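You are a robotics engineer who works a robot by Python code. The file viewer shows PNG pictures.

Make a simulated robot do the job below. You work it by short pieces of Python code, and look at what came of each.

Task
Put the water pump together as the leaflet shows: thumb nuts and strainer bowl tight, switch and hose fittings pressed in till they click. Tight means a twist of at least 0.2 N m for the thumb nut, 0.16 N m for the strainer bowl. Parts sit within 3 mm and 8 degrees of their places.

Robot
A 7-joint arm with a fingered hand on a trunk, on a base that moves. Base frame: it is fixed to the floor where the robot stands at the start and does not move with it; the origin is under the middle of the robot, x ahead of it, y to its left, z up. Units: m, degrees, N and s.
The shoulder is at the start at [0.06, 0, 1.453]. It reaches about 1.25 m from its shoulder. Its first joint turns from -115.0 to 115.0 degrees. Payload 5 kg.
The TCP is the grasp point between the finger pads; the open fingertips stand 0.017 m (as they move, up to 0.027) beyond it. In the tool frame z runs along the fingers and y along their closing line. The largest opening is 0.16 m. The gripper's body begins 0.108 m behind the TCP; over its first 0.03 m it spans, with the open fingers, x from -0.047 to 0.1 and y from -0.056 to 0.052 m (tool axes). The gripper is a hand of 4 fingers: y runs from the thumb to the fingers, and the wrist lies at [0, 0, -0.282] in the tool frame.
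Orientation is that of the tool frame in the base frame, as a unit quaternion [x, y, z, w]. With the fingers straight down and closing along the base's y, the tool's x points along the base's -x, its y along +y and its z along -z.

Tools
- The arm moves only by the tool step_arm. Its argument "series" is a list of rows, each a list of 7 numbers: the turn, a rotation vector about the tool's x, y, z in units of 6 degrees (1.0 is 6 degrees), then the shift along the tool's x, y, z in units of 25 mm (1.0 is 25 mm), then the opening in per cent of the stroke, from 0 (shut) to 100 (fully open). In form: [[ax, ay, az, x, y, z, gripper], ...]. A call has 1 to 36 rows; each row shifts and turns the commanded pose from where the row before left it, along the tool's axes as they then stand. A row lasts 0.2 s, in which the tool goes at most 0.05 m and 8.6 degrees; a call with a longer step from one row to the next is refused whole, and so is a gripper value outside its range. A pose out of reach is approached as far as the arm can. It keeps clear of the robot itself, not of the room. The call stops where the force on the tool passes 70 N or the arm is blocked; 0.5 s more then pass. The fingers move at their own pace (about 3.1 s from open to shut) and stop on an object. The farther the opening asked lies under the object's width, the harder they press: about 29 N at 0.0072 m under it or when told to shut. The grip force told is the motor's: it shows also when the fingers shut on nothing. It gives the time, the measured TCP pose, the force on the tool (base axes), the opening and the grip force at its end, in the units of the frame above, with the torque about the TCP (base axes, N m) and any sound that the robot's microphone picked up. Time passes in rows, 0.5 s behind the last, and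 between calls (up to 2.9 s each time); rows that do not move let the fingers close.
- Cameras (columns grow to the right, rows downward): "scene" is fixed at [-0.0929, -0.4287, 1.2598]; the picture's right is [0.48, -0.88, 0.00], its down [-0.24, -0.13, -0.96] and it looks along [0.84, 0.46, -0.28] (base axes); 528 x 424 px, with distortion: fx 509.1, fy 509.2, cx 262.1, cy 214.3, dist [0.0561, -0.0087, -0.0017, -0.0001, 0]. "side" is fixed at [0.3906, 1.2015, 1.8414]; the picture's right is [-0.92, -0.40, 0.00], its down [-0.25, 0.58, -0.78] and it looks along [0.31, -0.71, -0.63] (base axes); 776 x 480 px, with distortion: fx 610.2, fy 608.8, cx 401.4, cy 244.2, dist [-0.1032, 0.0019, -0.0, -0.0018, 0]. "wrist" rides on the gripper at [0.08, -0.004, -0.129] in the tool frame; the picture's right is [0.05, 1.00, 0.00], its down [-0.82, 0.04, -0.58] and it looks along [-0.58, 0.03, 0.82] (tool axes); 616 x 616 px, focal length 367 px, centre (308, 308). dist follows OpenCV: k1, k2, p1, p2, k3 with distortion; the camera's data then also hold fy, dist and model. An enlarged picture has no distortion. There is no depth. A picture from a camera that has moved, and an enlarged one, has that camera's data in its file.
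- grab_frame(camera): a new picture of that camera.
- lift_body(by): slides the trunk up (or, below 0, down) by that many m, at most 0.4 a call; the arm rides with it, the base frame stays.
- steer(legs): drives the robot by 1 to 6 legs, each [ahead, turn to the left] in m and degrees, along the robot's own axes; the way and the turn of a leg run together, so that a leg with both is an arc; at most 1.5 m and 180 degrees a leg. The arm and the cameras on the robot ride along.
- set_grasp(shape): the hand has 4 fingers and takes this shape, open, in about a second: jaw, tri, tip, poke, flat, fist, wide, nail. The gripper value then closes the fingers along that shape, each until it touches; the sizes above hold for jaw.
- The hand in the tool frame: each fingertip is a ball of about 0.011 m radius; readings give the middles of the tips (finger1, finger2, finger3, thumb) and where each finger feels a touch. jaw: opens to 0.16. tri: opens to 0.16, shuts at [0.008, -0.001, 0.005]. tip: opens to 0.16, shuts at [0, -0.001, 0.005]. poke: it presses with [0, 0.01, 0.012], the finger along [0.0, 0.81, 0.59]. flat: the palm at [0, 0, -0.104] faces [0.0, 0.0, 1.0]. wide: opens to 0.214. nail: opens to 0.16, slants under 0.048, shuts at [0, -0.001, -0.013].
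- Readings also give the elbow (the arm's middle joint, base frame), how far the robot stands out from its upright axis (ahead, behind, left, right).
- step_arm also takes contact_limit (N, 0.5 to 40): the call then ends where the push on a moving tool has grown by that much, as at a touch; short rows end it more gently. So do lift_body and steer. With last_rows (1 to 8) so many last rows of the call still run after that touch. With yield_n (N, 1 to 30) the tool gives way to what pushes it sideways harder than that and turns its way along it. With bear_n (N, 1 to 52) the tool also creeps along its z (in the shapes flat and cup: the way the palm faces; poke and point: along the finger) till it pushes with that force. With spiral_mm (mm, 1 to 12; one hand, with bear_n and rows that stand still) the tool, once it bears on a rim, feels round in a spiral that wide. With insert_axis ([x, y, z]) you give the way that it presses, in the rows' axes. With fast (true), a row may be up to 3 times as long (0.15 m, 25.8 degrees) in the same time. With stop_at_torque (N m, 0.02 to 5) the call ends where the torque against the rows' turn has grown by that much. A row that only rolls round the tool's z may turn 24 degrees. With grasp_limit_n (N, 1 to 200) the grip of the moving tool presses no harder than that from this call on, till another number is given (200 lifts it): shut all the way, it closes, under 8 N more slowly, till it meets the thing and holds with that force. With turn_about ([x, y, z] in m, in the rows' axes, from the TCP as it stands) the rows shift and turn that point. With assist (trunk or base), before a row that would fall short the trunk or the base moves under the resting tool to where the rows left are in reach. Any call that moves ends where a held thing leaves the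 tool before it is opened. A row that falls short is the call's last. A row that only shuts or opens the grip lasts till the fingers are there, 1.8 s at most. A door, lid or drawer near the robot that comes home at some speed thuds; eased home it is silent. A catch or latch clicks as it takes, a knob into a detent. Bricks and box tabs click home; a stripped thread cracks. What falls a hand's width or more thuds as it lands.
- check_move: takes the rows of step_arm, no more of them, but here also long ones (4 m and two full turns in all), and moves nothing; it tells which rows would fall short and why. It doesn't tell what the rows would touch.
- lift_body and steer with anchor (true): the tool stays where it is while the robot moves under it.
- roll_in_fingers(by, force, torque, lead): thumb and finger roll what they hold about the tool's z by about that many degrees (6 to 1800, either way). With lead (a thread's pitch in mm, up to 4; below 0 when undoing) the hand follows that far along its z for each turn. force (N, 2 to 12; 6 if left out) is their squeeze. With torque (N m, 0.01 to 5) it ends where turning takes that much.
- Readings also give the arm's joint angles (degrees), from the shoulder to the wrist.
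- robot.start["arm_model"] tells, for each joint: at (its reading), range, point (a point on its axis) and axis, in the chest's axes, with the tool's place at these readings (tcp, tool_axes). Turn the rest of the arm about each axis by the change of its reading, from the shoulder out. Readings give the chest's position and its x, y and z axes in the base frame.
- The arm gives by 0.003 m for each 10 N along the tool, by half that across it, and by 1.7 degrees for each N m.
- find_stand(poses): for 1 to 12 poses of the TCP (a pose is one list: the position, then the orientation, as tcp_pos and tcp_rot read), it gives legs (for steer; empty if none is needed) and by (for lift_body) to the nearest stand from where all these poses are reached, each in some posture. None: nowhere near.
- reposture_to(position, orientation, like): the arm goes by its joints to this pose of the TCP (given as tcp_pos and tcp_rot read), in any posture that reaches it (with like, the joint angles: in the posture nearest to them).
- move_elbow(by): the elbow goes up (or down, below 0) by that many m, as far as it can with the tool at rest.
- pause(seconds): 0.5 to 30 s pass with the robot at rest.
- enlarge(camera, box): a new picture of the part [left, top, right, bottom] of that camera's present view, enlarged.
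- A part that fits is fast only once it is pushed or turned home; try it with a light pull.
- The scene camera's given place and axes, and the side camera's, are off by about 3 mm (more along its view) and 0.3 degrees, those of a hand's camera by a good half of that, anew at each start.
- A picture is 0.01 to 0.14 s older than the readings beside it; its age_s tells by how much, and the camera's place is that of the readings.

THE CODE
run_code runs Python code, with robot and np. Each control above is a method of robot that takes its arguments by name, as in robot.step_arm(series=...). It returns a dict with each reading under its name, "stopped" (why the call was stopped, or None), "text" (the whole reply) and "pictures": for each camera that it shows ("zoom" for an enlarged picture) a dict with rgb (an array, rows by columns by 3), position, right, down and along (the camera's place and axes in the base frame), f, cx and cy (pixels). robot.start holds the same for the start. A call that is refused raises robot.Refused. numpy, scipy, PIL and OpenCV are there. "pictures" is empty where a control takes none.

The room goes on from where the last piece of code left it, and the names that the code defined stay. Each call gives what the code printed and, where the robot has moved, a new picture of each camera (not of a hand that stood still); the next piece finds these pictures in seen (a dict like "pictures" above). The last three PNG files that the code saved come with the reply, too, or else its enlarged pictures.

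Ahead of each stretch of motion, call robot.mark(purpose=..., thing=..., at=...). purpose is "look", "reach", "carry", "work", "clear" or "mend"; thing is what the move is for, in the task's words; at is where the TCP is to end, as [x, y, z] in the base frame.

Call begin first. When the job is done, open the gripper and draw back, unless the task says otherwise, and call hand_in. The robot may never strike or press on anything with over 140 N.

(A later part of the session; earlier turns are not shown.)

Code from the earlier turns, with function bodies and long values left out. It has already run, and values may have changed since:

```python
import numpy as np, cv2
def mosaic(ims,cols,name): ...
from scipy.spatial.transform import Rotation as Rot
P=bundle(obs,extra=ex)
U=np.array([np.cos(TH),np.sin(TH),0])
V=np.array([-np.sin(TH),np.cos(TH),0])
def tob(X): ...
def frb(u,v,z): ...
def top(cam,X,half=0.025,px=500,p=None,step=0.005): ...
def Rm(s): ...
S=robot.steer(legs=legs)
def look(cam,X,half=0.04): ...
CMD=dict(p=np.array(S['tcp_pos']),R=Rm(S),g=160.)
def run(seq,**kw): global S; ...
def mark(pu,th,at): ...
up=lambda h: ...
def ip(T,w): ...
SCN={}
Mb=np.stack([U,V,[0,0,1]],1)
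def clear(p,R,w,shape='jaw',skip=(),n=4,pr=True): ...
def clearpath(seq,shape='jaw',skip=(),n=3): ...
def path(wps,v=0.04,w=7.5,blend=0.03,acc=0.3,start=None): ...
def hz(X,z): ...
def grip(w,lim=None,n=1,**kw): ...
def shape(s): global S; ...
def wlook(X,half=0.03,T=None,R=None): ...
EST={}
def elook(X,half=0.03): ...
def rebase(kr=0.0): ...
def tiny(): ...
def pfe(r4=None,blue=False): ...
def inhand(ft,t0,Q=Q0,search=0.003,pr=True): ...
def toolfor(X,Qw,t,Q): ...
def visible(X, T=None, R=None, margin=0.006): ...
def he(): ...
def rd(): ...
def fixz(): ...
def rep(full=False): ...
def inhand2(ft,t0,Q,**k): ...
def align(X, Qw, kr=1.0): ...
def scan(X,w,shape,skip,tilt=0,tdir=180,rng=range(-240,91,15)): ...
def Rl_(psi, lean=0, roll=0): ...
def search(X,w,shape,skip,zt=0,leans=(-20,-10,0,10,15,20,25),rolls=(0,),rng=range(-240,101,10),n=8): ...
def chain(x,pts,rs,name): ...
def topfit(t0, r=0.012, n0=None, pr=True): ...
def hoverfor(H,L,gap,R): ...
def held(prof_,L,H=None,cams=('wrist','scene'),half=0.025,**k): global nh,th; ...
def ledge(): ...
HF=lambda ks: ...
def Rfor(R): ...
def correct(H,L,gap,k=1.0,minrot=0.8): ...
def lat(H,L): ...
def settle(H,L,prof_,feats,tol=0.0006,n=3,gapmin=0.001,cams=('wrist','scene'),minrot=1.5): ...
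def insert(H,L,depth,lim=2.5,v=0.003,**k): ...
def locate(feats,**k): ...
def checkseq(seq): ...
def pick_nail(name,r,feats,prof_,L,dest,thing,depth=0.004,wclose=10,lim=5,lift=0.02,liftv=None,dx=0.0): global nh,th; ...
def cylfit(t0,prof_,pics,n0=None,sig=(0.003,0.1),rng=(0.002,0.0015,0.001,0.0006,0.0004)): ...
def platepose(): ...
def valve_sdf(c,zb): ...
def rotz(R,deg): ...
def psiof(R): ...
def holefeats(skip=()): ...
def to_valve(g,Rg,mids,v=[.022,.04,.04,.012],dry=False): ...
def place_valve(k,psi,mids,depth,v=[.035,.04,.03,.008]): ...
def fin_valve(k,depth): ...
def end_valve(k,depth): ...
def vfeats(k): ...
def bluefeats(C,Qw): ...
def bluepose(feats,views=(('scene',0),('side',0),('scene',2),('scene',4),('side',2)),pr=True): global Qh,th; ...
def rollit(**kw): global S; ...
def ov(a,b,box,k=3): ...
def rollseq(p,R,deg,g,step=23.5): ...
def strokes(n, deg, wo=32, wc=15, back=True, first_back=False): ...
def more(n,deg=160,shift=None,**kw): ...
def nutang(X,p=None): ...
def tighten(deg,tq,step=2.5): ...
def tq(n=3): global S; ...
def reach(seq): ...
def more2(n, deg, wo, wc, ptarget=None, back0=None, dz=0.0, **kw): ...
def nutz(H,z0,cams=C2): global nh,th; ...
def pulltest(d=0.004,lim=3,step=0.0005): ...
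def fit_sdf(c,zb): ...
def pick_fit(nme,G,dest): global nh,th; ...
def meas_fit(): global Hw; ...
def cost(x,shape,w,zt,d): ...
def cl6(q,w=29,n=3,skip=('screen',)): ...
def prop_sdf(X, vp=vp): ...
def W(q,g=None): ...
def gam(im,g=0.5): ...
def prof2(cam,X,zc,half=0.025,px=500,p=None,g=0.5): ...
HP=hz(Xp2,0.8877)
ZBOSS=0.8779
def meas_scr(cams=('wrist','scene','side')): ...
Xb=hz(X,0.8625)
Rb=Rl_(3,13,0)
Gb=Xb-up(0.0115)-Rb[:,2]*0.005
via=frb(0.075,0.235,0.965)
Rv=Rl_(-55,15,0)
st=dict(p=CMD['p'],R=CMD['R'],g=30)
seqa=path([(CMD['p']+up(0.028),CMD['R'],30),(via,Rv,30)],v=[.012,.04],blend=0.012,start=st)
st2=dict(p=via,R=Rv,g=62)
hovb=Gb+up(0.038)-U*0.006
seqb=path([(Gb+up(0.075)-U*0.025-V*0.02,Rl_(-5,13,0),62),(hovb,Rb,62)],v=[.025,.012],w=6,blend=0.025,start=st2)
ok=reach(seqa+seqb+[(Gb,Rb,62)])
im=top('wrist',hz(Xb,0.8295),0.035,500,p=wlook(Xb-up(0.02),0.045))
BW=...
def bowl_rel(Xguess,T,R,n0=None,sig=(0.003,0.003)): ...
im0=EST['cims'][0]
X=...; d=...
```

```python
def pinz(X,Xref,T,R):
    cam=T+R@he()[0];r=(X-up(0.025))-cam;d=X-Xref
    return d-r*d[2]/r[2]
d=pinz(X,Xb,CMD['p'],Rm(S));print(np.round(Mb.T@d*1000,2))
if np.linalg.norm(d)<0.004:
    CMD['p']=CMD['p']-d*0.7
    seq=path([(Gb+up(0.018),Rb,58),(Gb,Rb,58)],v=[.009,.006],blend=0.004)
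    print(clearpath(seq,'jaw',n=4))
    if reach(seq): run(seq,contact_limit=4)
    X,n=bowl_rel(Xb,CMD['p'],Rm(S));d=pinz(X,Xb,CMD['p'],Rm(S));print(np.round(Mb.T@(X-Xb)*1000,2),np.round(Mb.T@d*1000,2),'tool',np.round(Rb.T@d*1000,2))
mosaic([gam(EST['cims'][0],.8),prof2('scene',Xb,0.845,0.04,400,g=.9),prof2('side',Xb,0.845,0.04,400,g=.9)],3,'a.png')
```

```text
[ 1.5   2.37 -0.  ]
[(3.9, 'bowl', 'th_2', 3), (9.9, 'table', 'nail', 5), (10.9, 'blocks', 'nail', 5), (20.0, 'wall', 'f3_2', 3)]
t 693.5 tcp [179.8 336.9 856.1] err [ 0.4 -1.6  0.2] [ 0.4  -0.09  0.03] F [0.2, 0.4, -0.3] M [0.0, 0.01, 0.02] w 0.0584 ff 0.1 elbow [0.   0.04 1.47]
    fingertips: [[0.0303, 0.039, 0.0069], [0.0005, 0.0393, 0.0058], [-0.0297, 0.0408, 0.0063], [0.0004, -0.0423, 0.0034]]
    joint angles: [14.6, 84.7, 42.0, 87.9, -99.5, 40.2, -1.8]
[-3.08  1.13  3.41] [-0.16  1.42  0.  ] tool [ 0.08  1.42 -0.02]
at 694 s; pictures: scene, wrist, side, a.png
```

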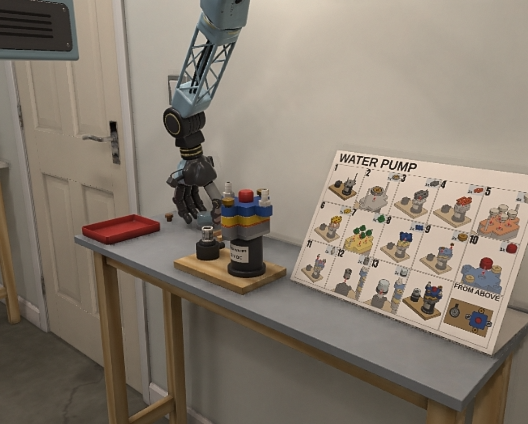

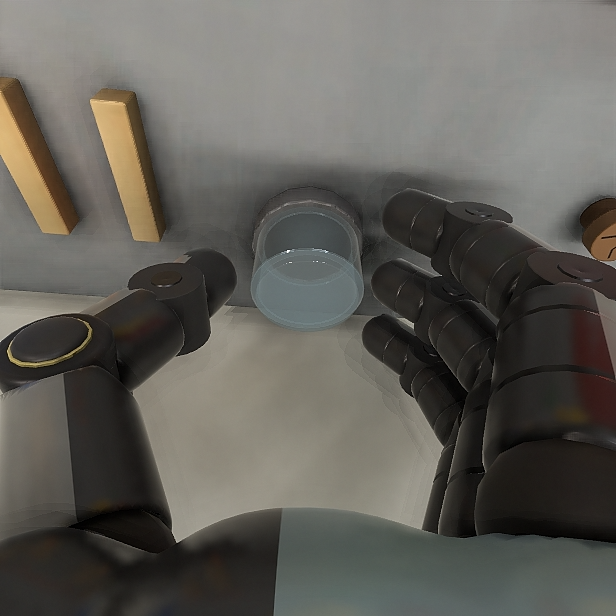

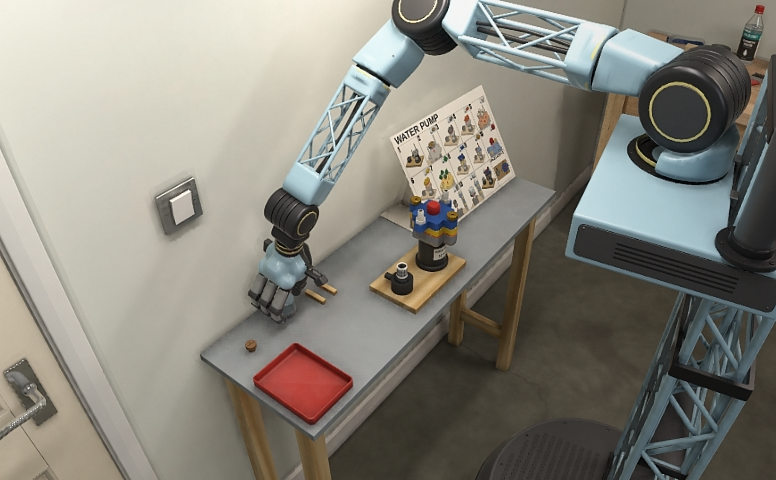

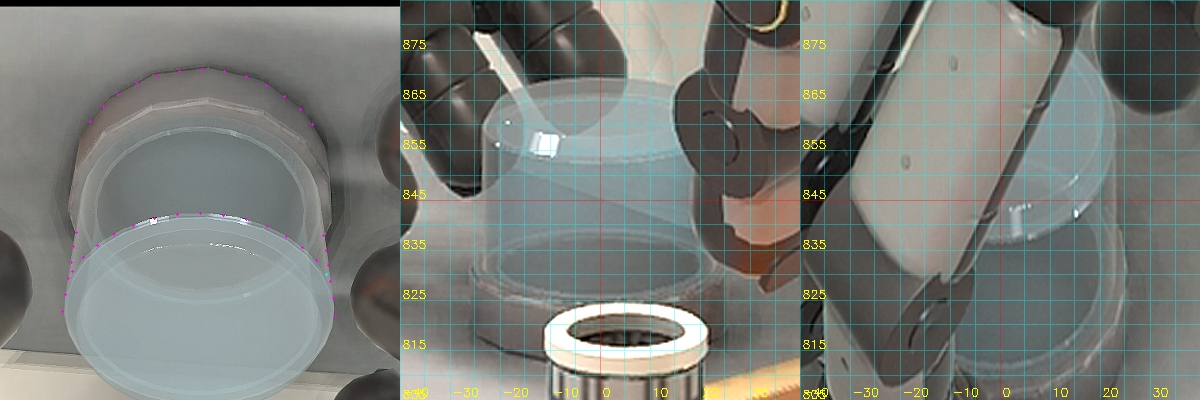

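```python
CMD['p']=CMD['p']-d
p=Gb+Rb[:,1]*0.0003
run([(p,Rb,58),(p,Rb,36),(p,Rb,36)],grasp_limit_n=10)
th=Rb.T@(Xb-p);nh=Rb.T@up(1);LB=0.043
if S['finger_force']>4:
    mark('carry','strainer bowl',hz(HP,0.92))
    seq=path([(p+up(0.03)-U*0.006,Rb)],v=0.010)
    if reach(seq): run(seq)
EST['T'],EST['R'],EST['t']=CMD['p'].copy(),Rm(S),S['clock']
X=CMD['p']+Rb@th
mosaic([gam(top('wrist',X-up(0.033),0.04,400,p=wlook(X-up(0.02),0.045)),.8),prof2('scene',X,X[2]-0.02,0.04,400,g=.9),prof2('side',X,X[2]-0.02,0.04,400,g=.9)],3,'a.png');print(tob(X)*1000)
```

```text
t 695.2 tcp [179.6 339.8 857.5] err [0.3 1.  1.6] [ 0.4  -0.09  0.03] F [0.0, -0.1, 0.5] M [0.0, 0.02, -0.01] w 0.0392 ff 9.7 elbow [0.   0.04 1.46]
    mean force: [-0.48, -0.09, 0.56]
    fingertips: [[0.0296, 0.0258, 0.0052], [0.0003, 0.0339, 0.0072], [-0.0299, 0.0253, 0.0054], [0.0, -0.0311, 0.0041]]
    touch: [-, [0.0024, 0.0255, 0.0053], -, [0.0024, -0.0213, 0.0034]]
    joint angles: [14.4, 84.8, 42.0, 87.9, -99.6, 40.2, -1.6]
t 696.7 tcp [174.2 340.1 886.4] err [0.8 1.3 0.5] [ 0.4  -0.09  0.03] F [0.9, 0.2, 0.3] M [0.01, 0.0, 0.0] w 0.0382 ff 9.7 elbow [0.   0.03 1.49]
    fingertips: [[0.0293, 0.0244, 0.0048], [0.0003, 0.0339, 0.0072], [-0.0299, 0.0253, 0.0054], [0.0, -0.0311, 0.0041]]
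    touch: [-, [0.0016, 0.026, 0.0067], -, [0.0018, -0.0209, 0.0041]]
    joint angles: [15.2, 81.9, 43.0, 91.0, -98.6, 41.3, -1.1]
[174.4876 338.546  892.5   ]
at 697 s; pictures: scene, wrist, side, a.png
```

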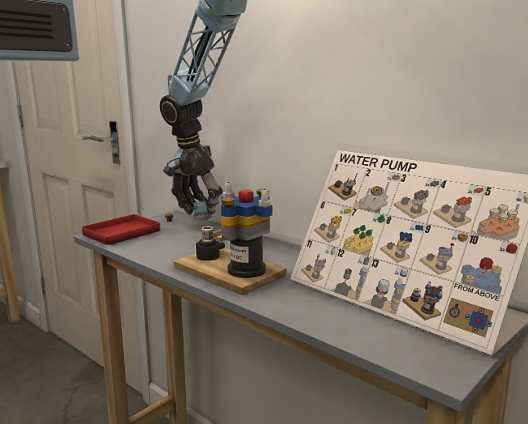

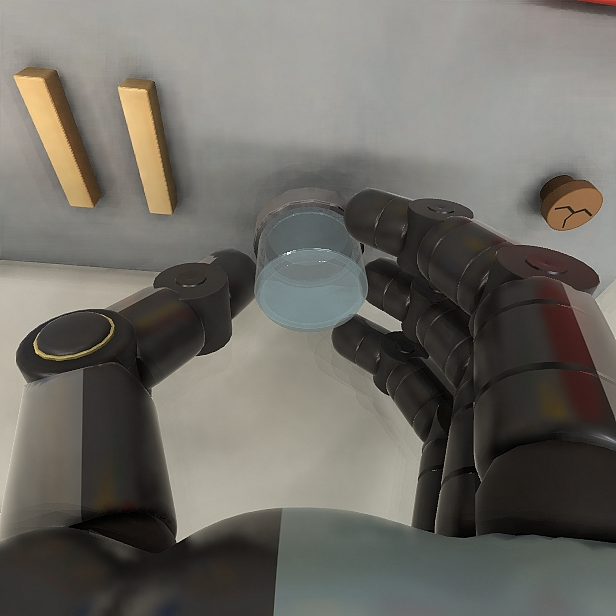

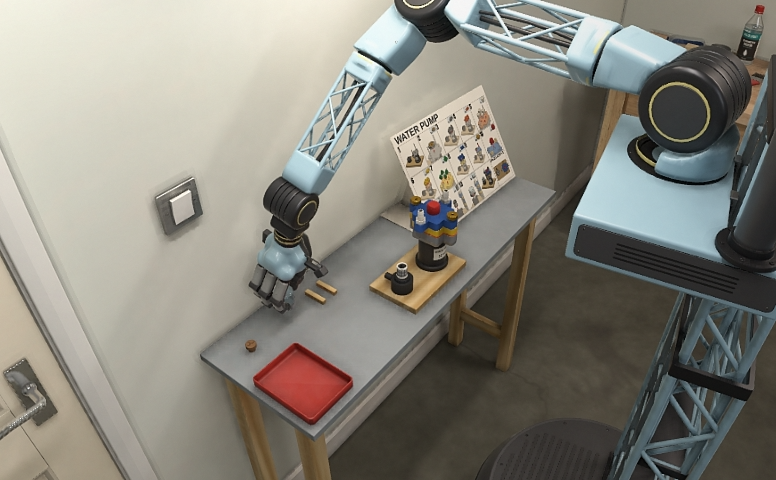

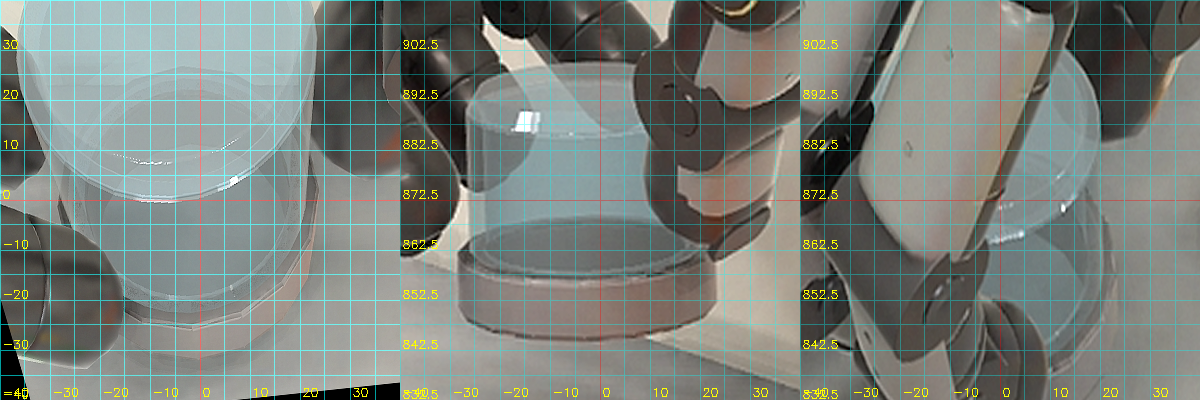

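```python
del SCN['bowl']
th=th+np.array([0,0.0023,0]);print(th*1000,nh)
for ps in (-25,-30,-35,-40,-50):
    R=Rl_(ps,13,0);print(ps,[clear(hoverfor(hz(HP,z),LB,0,R),R,44,'jaw',skip=('screen','strboss','strbody','strpost'),n=1)[0] for z in (0.918,0.905,0.89,0.878,0.87)])
```

```text
[-2.5869  2.     -6.2053] [-0.225   0.     -0.9744]
-25 [(8.4, 'bluep', 'th_1'), (8.4, 'bluep', 'th_1'), (9.4, 'bluep', 'th_1'), (12.0, 'bluep', 'th_1'), (13.5, 'bluep', 'th_0')]
-30 [(12.9, 'bluep', 'th_1'), (12.9, 'bluep', 'th_1'), (14.5, 'bluep', 'th_1'), (17.0, 'bluep', 'th_1'), (17.4, 'FL', 'palm')]
-35 [(17.2, 'bluep', 'th_1'), (17.5, 'bluep', 'th_1'), (19.5, 'bluep', 'th_1'), (22.0, 'bluep', 'th_1'), (20.3, 'FL', 'palm')]
-40 [(21.2, 'bluep', 'th_2'), (22.0, 'bluep', 'th_1'), (24.1, 'bluep', 'th_1'), (25.9, 'FL', 'palm'), (23.4, 'FL', 'palm')]
-50 [(28.6, 'bluep', 'th_2'), (30.3, 'bluep', 'th_1'), (33.4, 'bluep', 'th_1'), (32.1, 'FL', 'palm'), (24.7, 'strport', 'nail')]
at 697 s; pictures: none, as the robot has not moved
```

```python
Rc=Rl_(-33,13,0);Tc=hoverfor(hz(HP,0.913),LB,0,Rc)
wps=[(frb(0.11,0.26,0.945),Rl_(-15,13,0)),(Tc+up(0.02)+V*0.02+U*0.012,Rc),(Tc,Rc)]
seq=path(wps,v=[.035,.035,.012],w=6,blend=[.04,.015],acc=0.2)
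for i,(p,R,g) in enumerate(seq):
    B=tob(p+R@(th-nh*LB))
    if i%2==0 or i==len(seq)-1: print(i,np.round(tob(p)*1000),round(psiof(R)),clear(p,R,44,'jaw',n=1),'bowl bottom',np.round(B*1000))
if reach(seq) and clearpath(seq,'jaw',n=1)[0][0]>10:
    mark('carry','strainer bowl',hoverfor(hz(HP,ZBOSS),LB,0,Rc));run(seq)
X=CMD['p']+Rc@th
mosaic([prof2('scene',HP,0.925,0.045,600,g=.8),prof2('side',HP,0.925,0.045,600,g=.8)],2,'a.png');print(tob(X)*1000)
```

```text
0 [170. 334. 889.] 2 [(28.8, 'wall', 'f3_2')] bowl bottom [171. 336. 853.]
2 [150. 310. 908.] -4 [(45.4, 'wall', 'f3_2')] bowl bottom [151. 312. 871.]
4 [115. 266. 938.] -13 [(74.0, 'wall', 'f3_1')] bowl bottom [116. 268. 902.]
6 [ 72. 216. 954.] -22 [(70.3, 'screen', 'th_2')] bowl bottom [ 74. 218. 918.]
8 [ 31. 169. 964.] -29 [(36.7, 'screen', 'nail')] bowl bottom [ 33. 170. 928.]
10 [  9. 142. 966.] -33 [(25.1, 'bluep', 'th_1')] bowl bottom [ 11. 144. 929.]
12 [ -0. 127. 952.] -33 [(16.5, 'bluep', 'th_1')] bowl bottom [  2. 128. 916.]
13 [ -2. 124. 949.] -33 [(15.6, 'bluep', 'th_1')] bowl bottom [ -0. 125. 913.]
t 699.7 tcp [ -1.  124.3 949. ] err [ 1.3  0.1 -0.4] [ 0.2  -0.03 -0.06] F [-0.1, 0.0, -0.2] M [0.04, 0.04, 0.01] w 0.0379 ff 8.4 elbow [-0.05 -0.13  1.59]
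    fingertips: [[0.0293, 0.0244, 0.0048], [0.0001, 0.033, 0.0069], [-0.0299, 0.0253, 0.0054], [0.0002, -0.0323, 0.0037]]
    touch: [-, [0.0022, 0.0248, 0.0065], -, [0.0025, -0.0219, 0.0041]]
    joint angles: [34.6, 70.7, 40.7, 126.2, -117.0, 48.8, 51.6]
[ -0.2048 125.1847 956.    ]
at 700 s; pictures: scene, wrist, side, a.png
```

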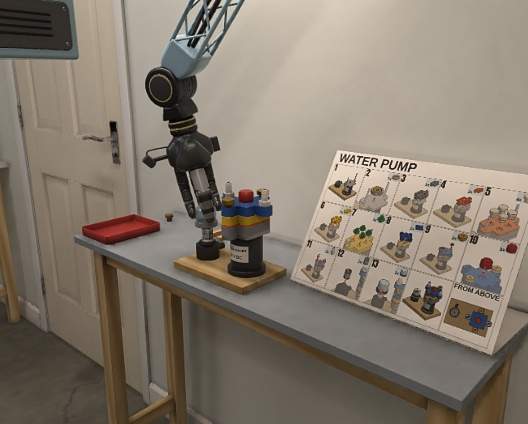

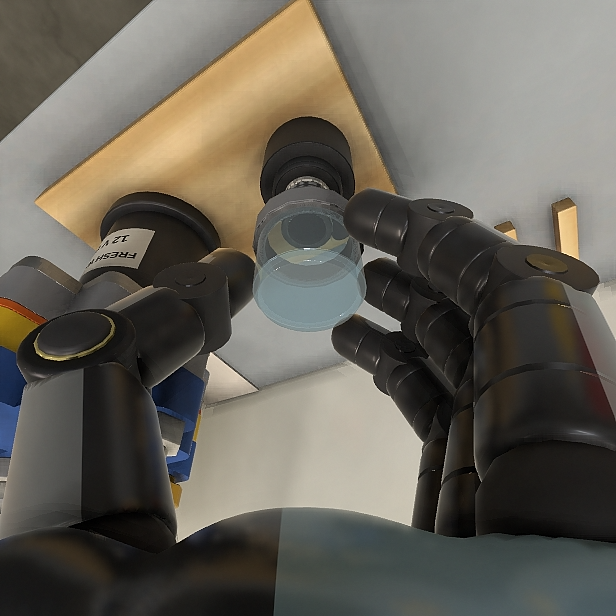

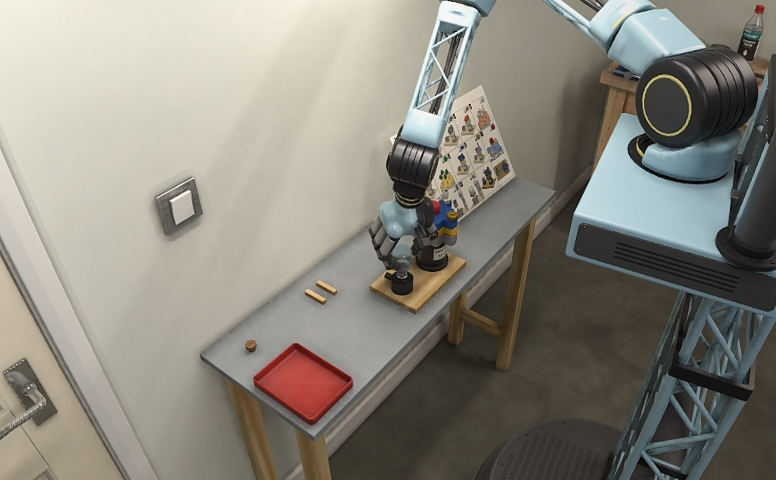

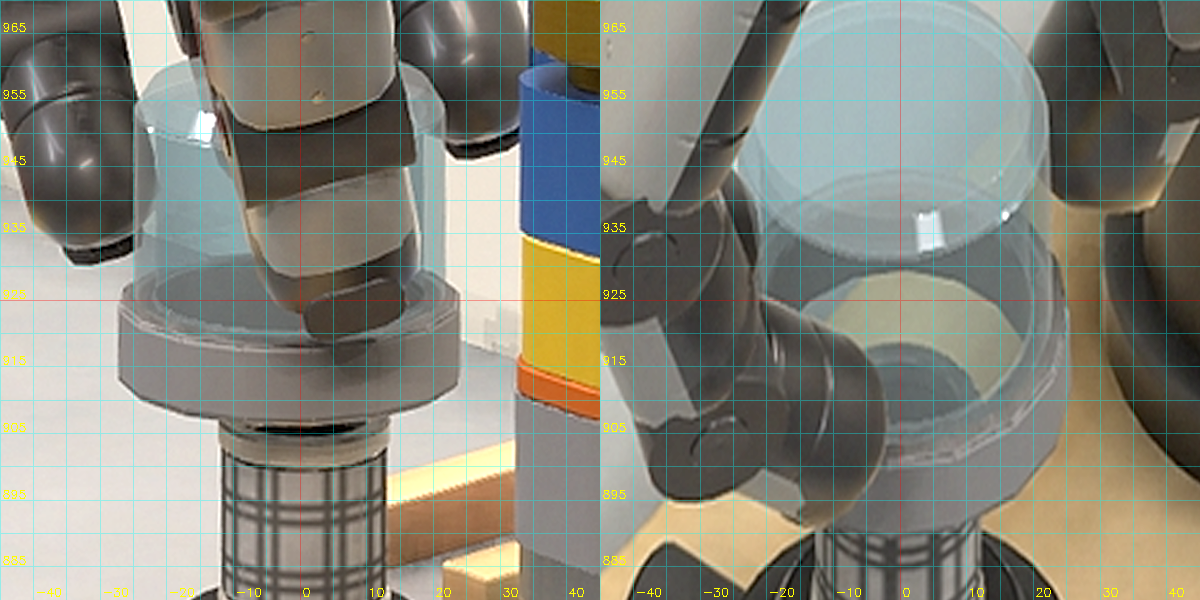

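```python
ALL=('wrist','scene','side');FX=('scene','side')
BW2=[(0.0233,(0.006,0.029),'sil',ALL),(0.0257,(0.035,0.041),'sil',FX),(0.0255,0.0428,70,ALL)]
def bowl_world(Xg,n0=None,cams=FX,sig=(0.003,0.03),show=True):
    EST['Tm'],EST['Rm']=rd(),Rm(S)
    pics=[look(c,Xg-up(0.025),0.045) if c!='wrist' else elook(Xg-up(0.025),0.045) for c in cams]
    X,n=cylfit(Xg,BW2,pics,n0=n0,sig=sig)
    print('bowl top-axis',np.round(Mb.T@(X-hz(HP,0))*1000,2),'tilt',np.round(np.degrees(Mb.T@n)[:2],1),'bottom',np.round(Mb.T@(X-n*LB-hz(HP,0))*1000,2))
    return X,n
X,n=bowl_world(X+V*0.0015)
ims=list(EST['cims'])
e=X-n*(LB-0.005)-HP;e[2]=0;zb=(X-n*LB)[2]
p=CMD['p']
seq=path([(p-e-up(0.012),),(p-e-up(zb-0.882),)],v=[.008,.006],blend=0.005)
if np.linalg.norm(e)<0.004 and reach(seq): run(seq,contact_limit=3)
Xg=X+(CMD['p']-p)
X,n=bowl_world(Xg,n)
mosaic(ims+[np.zeros((400,400,3),np.uint8)]+EST['cims'],3,'b.png')
mosaic([prof2('scene',HP,0.89,0.04,600,g=.7),prof2('side',HP,0.89,0.04,600,g=.7)],2,'a.png')
```

```text
bowl top-axis [ -0.23   2.05 956.36] tilt [0.9 0.8] bottom [ -0.93   1.48 913.37]
t 701.5 tcp [ -2.1 122.9 917.5] err [-0.7  0.3 -0.5] [ 0.11  0.1  -0.07] F [-0.6, 0.7, -1.2] M [0.0, 0.0, 0.01] w 0.0379 ff 8.1 elbow [-0.04 -0.13  1.56]
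    fingertips: [[0.0293, 0.0244, 0.0048], [0.0001, 0.033, 0.0069], [-0.0299, 0.0253, 0.0054], [0.0002, -0.0323, 0.0037]]
    touch: [-, [0.0022, 0.0256, 0.006], -, [0.0021, -0.022, 0.0048]]
    joint angles: [34.2, 74.3, 39.2, 124.0, -120.0, 49.3, 52.5]
bowl top-axis [  0.23   0.43 925.17] tilt [0.3 0.3] bottom [ -0.02   0.21 882.17]
at 702 s; pictures: scene, wrist, side, b.png, a.png
```

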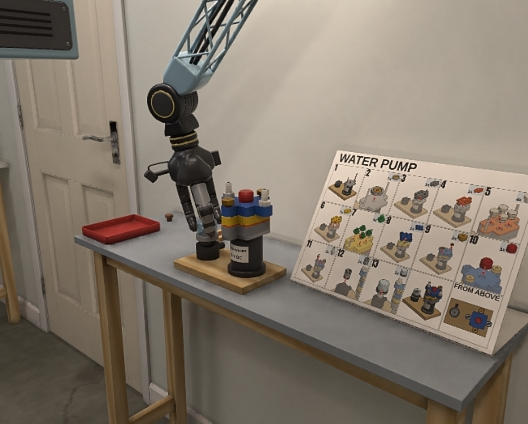

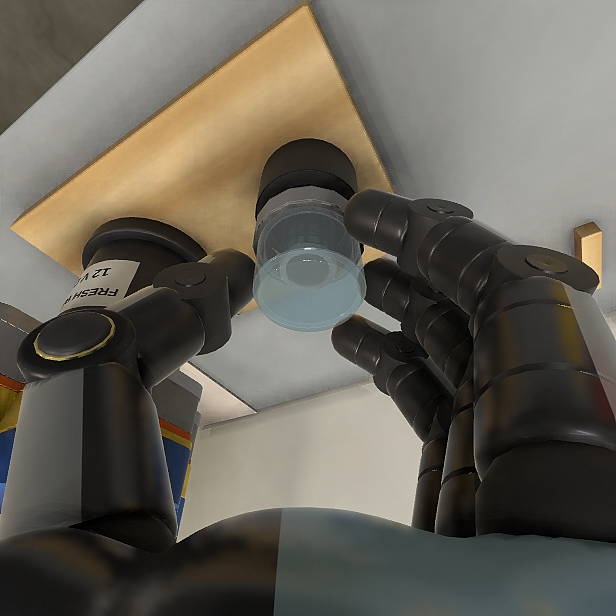

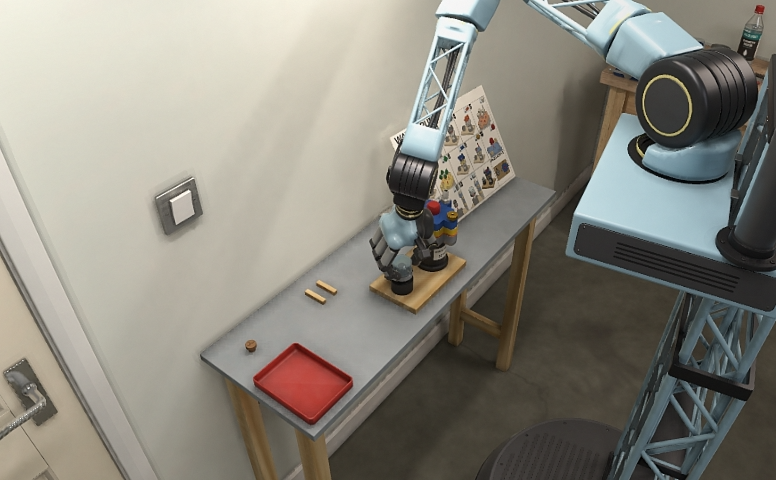

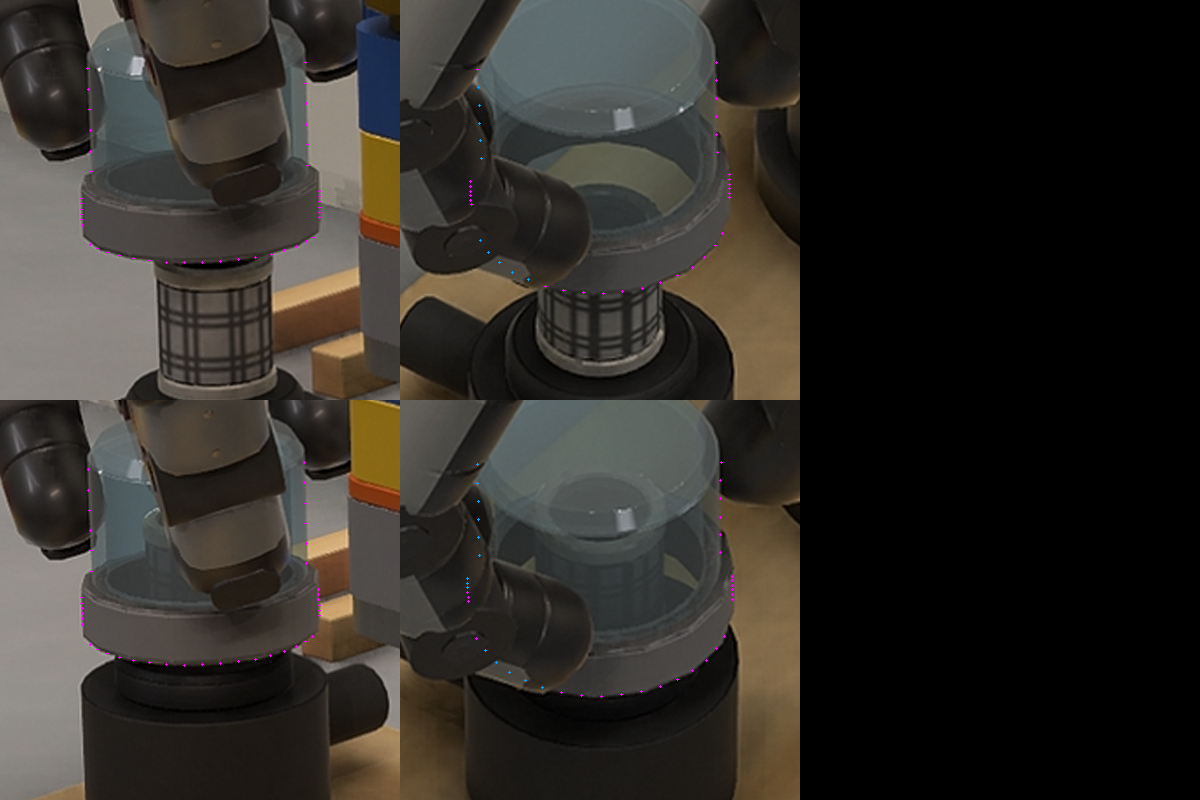

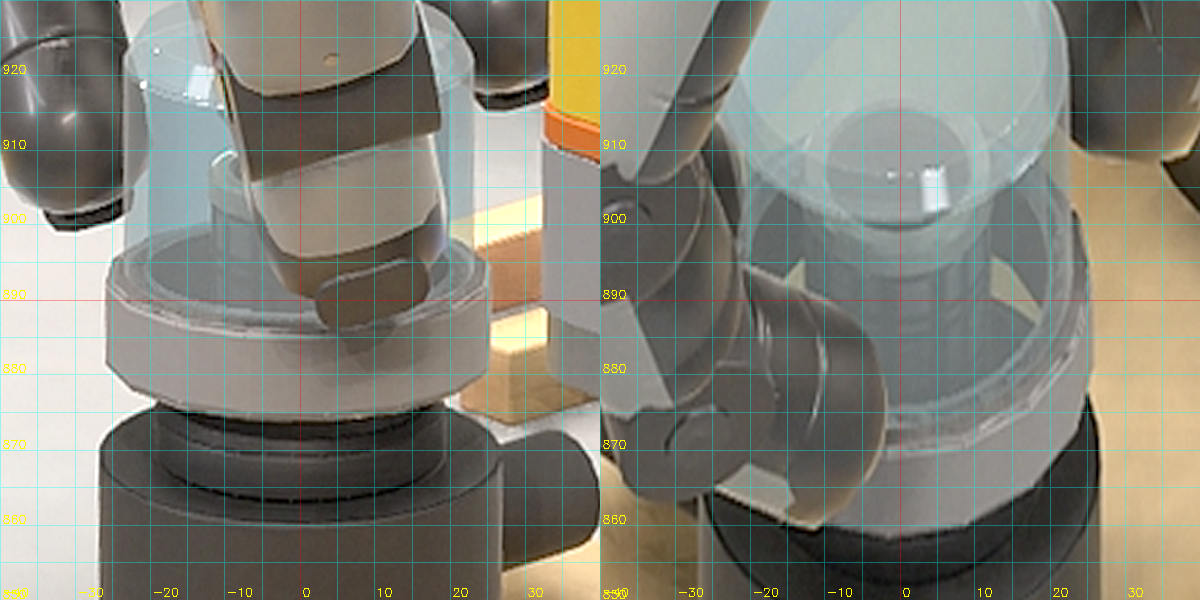

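```python
p=CMD['p'].copy();X0=X.copy()
seq=path([(p-up(0.0125),)],v=0.0025)
if reach(seq): run(seq,contact_limit=2.5)
print('cmd drop',(CMD['p']-p)[2]*1000)
X,n=bowl_world(X0+(CMD['p']-p),n)
mosaic([prof2('scene',HP,0.89,0.04,600,g=.7),prof2('side',HP,0.89,0.04,600,g=.7)],2,'a.png')
```

```text
t 702.9 tcp [ -0.4 123.1 911.9] err [1.  0.5 6.4] [ 0.2  -0.03 -0.06] F [-1.1, -0.4, 1.4] M [-0.01, -0.02, 0.02] w 0.038 ff 8.1 elbow [-0.04 -0.13  1.55]
    fingertips: [[0.0293, 0.0244, 0.0048], [-0.0003, 0.0334, 0.006], [-0.0299, 0.0253, 0.0054], [0.0002, -0.0323, 0.0037]]
    touch: [-, [0.0021, 0.0252, 0.0061], -, [0.0018, -0.0222, 0.0037]]
    joint angles: [34.1, 75.0, 38.9, 123.6, -120.7, 49.2, 52.8]
    stopped in row 5: the force on the tool changed by as much as was asked; the commanded pose now lies on the row's line, as far along as the tool got
cmd drop -12.499999999999956
bowl top-axis [  0.71   0.54 911.31] tilt [2.  1.4] bottom [ -0.81  -0.52 868.35]
at 703 s; pictures: scene, wrist, side, a.png
```

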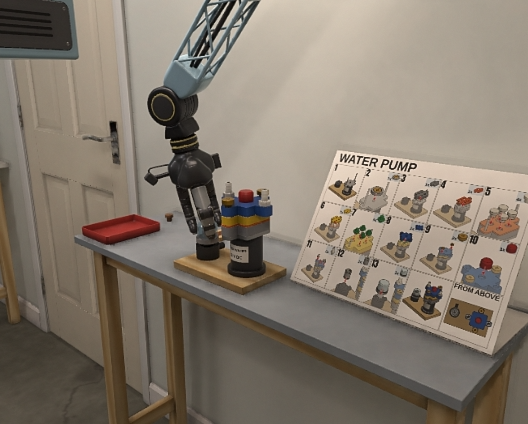

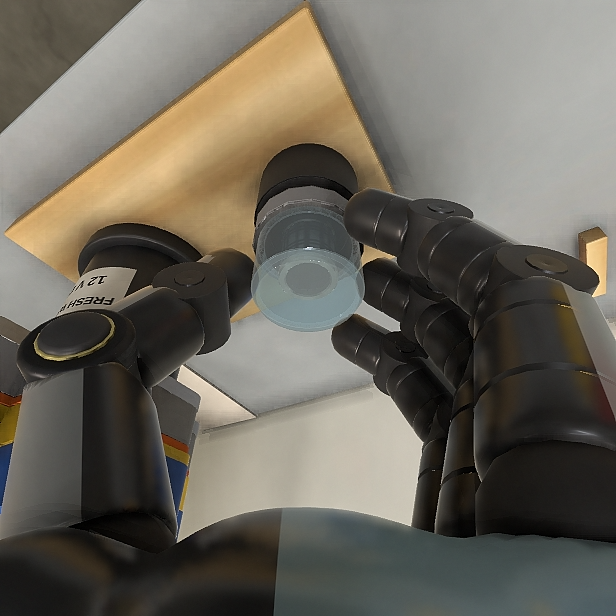

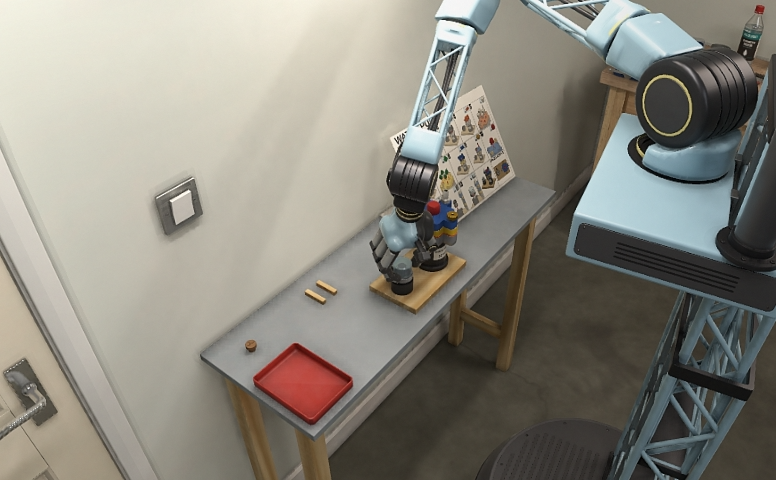

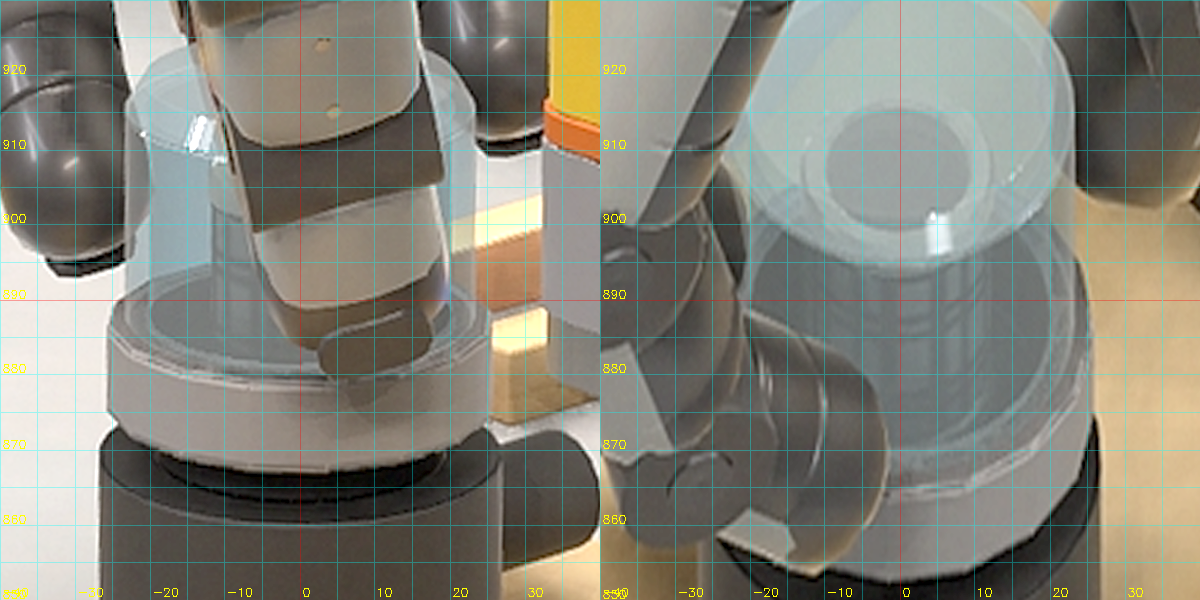

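```python
fixz()
X,n=bowl_world(hz(HP,0.9186),up(1));zb0=X[2]
def coneseq(p,R,deg,g,dz=0.0,step=8.3,A=None):
    # turn about the strainer's vertical axis; deg>0 is clockwise seen from above
    A=HP if A is None else A;n=int(np.ceil(abs(deg)/step));out=[]
    for i in range(1,n+1):
        D=Rot.from_euler('z',-deg*i/n,degrees=True).as_matrix()
        out.append((hz(A,p[2])+D@(p-hz(A,p[2]))-up(dz*i/n),D@R,g))
    return out
print('axis in tool',np.round(CMD['R'].T@(hz(HP,CMD['p'][2]-0.005)-CMD['p'])*1000,1))
seq=coneseq(CMD['p']-up(0.0003),CMD['R'],97,CMD['g'],dz=0.0009)
print(len(seq),clearpath(seq,'jaw',skip=('screen',),n=3))
mark('work','strainer bowl',seq[-1][0])
if reach(seq): run(seq,stop_at_torque=0.15)
X,n=bowl_world(hz(HP,zb0-0.0008),up(1))
mosaic([prof2('scene',HP,0.89,0.04,600,g=.7),prof2('side',HP,0.89,0.04,600,g=.7)],2,'a.png')
```

```text
bowl top-axis [ -0.1   -0.25 918.97] tilt [-0.  -0.3] bottom [ -0.07  -0.04 875.97]
axis in tool [1.5 2.8 4.8]
12 [(6.9, 'bluep', 'f3_0', 11), (13.8, 'strpost', 'nail', 11), (14.6, 'strboss', 'nail', 11)]
t 705.8 tcp [ -2.2 127.2 910.9] err [0.5 0.6 0.2] [ 0.05 -0.44 -0.11] F [0.3, -1.3, 1.3] M [-0.03, 0.01, 0.01] w 0.0376 ff 5.8 elbow [-0.05 -0.17  1.48]
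    fingertips: [[0.0297, 0.0265, 0.006], [-0.0001, 0.032, 0.0086], [-0.0299, 0.0272, 0.0062], [0.0002, -0.0323, 0.0037]]
    touch: [-, [0.0019, 0.0246, 0.0067], -, [-0.0021, -0.0221, 0.0055]]
    joint angles: [39.3, 83.0, 50.4, 111.6, -91.4, 61.8, 118.7]
bowl top-axis [  0.15  -0.   918.27] tilt [ 0.2 -0.2] bottom [  0.04   0.16 875.27]
at 706 s; pictures: scene, wrist, side, a.png
```

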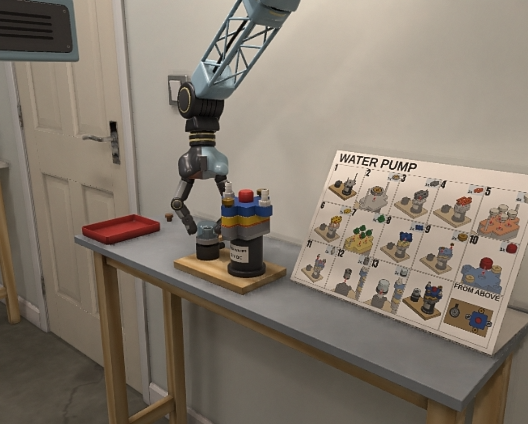

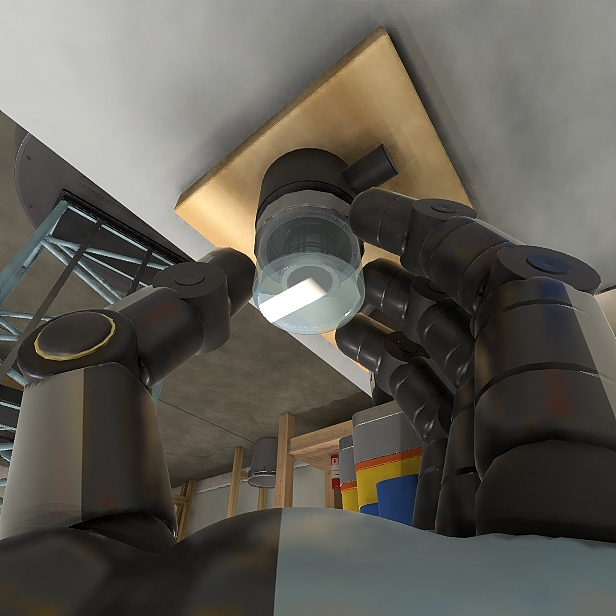

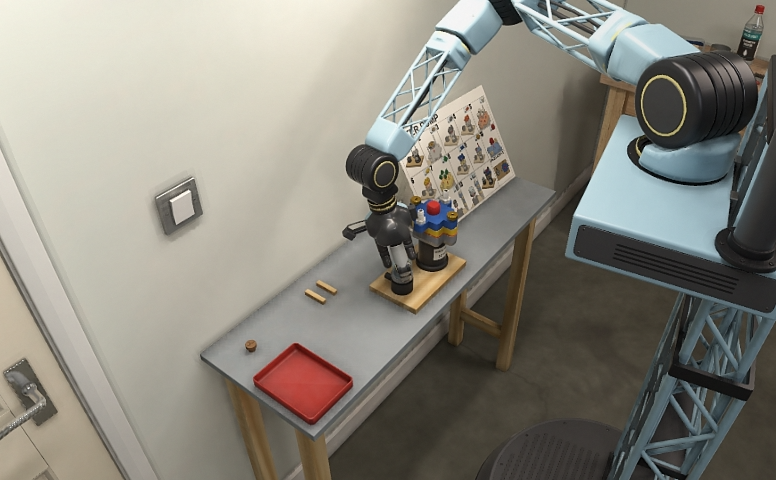

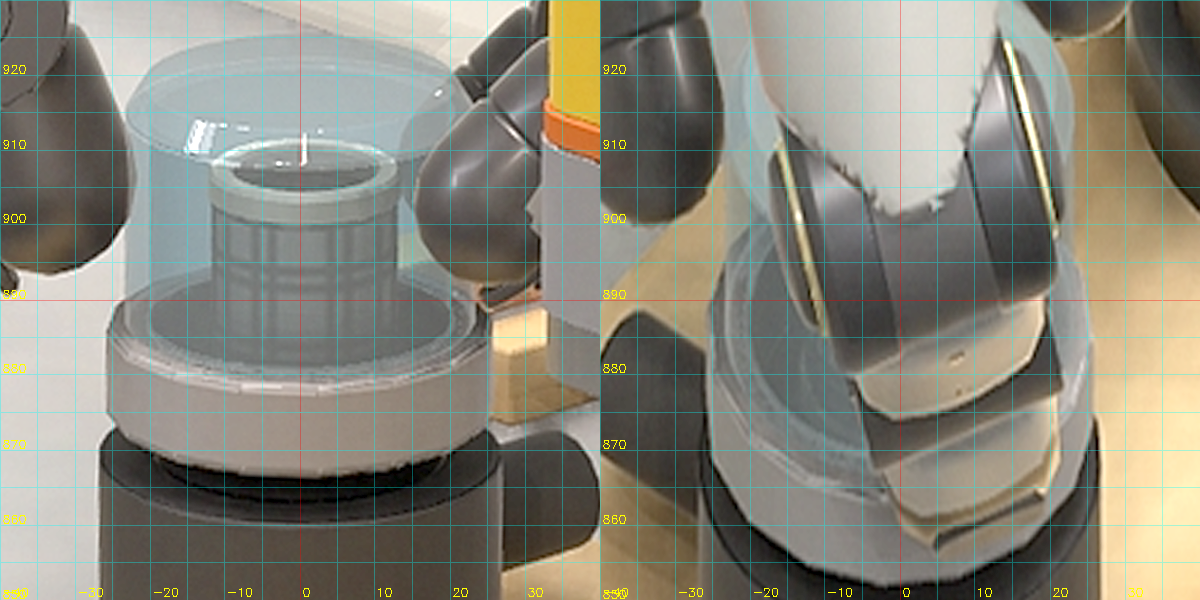

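```python
def bowlpose(psi,ztop,depth=0.012):
    R=Rl_(psi,13,0);return hz(HP,ztop-depth)-R@np.array([0,0.0004,0.005]),R
def bowl_z(zg):
    EST['Tm'],EST['Rm']=rd(),Rm(S)
    X,n=cylfit(hz(HP,zg),BW2,[look('scene',hz(HP,0.893),0.045)],n0=up(1),sig=(0.001,0.002),rng=(0.001,0.0008,0.0005,0.0004))
    return X[2]
PS=dict(now=-130.0)
def stroke(ztop,p0=-23.,deg=102.,wc=35,lim=10,tq_=0.15,dz=0.0008,step=8.5):
    seq=[(CMD['p'],CMD['R'],58)]
    n=int(np.ceil((p0-PS['now'])/8.5-1e-6))
    for i in range(1,n+1): seq.append((*bowlpose(PS['now']+(p0-PS['now'])*i/n,ztop),58))
    seq.append((*bowlpose(p0,ztop),wc))
    m=int(np.ceil(deg/step-1e-6))
    for i in range(1,m+1): seq.append((*bowlpose(p0-deg*i/m,ztop-dz*i/m),wc))
    c=clearpath(seq[2:],'jaw',skip=('screen','strpost'),n=2)
    assert c[0][0]>6 and len(seq)<=36 and reach(seq),c
    run(seq,stop_at_torque=tq_,grasp_limit_n=lim);PS['now']=p0-deg
    return not S['stopped']
zt=bowl_z(0.9183);print(zt);ZS=[zt]
for k in range(2):
    ok=stroke(zt);zt=bowl_z(zt-0.0008);ZS.append(zt);print('top',round(zt*1000,2),'drop',round((ZS[-2]-zt)*1000,2))
    if not ok: break
mosaic([prof2('scene',HP,0.89,0.04,600,g=.7),EST['cims'][0]],2,'a.png')
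```

```text
0.9182024800507251
t 713.7 tcp [ -2.1 126.  909.3] err [-2.2 -0.3 -1. ] [-0.24  0.01  0.27] F [-5.7, -1.4, 0.7] M [-0.03, -0.01, 0.02] w 0.0387 ff 10.4 elbow [-0.05 -0.16  1.48]
    fingertips: [[0.03, 0.025, 0.0053], [-0.0003, 0.0316, 0.0058], [-0.0301, 0.0264, 0.0042], [0.0002, -0.0323, 0.0037]]
    touch: [-, [0.0008, 0.0242, 0.006], -, [-0.0016, -0.0214, 0.0039]]
    joint angles: [39.0, 84.0, 50.4, 111.2, -92.9, 63.0, 114.4]
top 917.8 drop 0.41
t 722.2 tcp [ -1.9 126.7 910. ] err [-2.   0.4  0.1] [-0.28 -0.17  0.04] F [-5.7, -1.4, 3.3] M [-0.03, 0.04, 0.06] w 0.0377 ff 9.8 elbow [-0.05 -0.17  1.48]
    fingertips: [[0.0303, 0.0254, 0.0048], [-0.0001, 0.0314, 0.0068], [-0.0301, 0.0264, 0.0042], [0.0003, -0.0307, 0.0041]]
    touch: [-, [-0.0001, 0.0234, 0.0069], -, [0.0003, -0.0206, 0.0034]]
    joint angles: [39.2, 84.3, 50.6, 111.2, -93.1, 63.1, 114.6]
top 917.16 drop 0.63
at 722 s; pictures: scene, wrist, side, a.png
```

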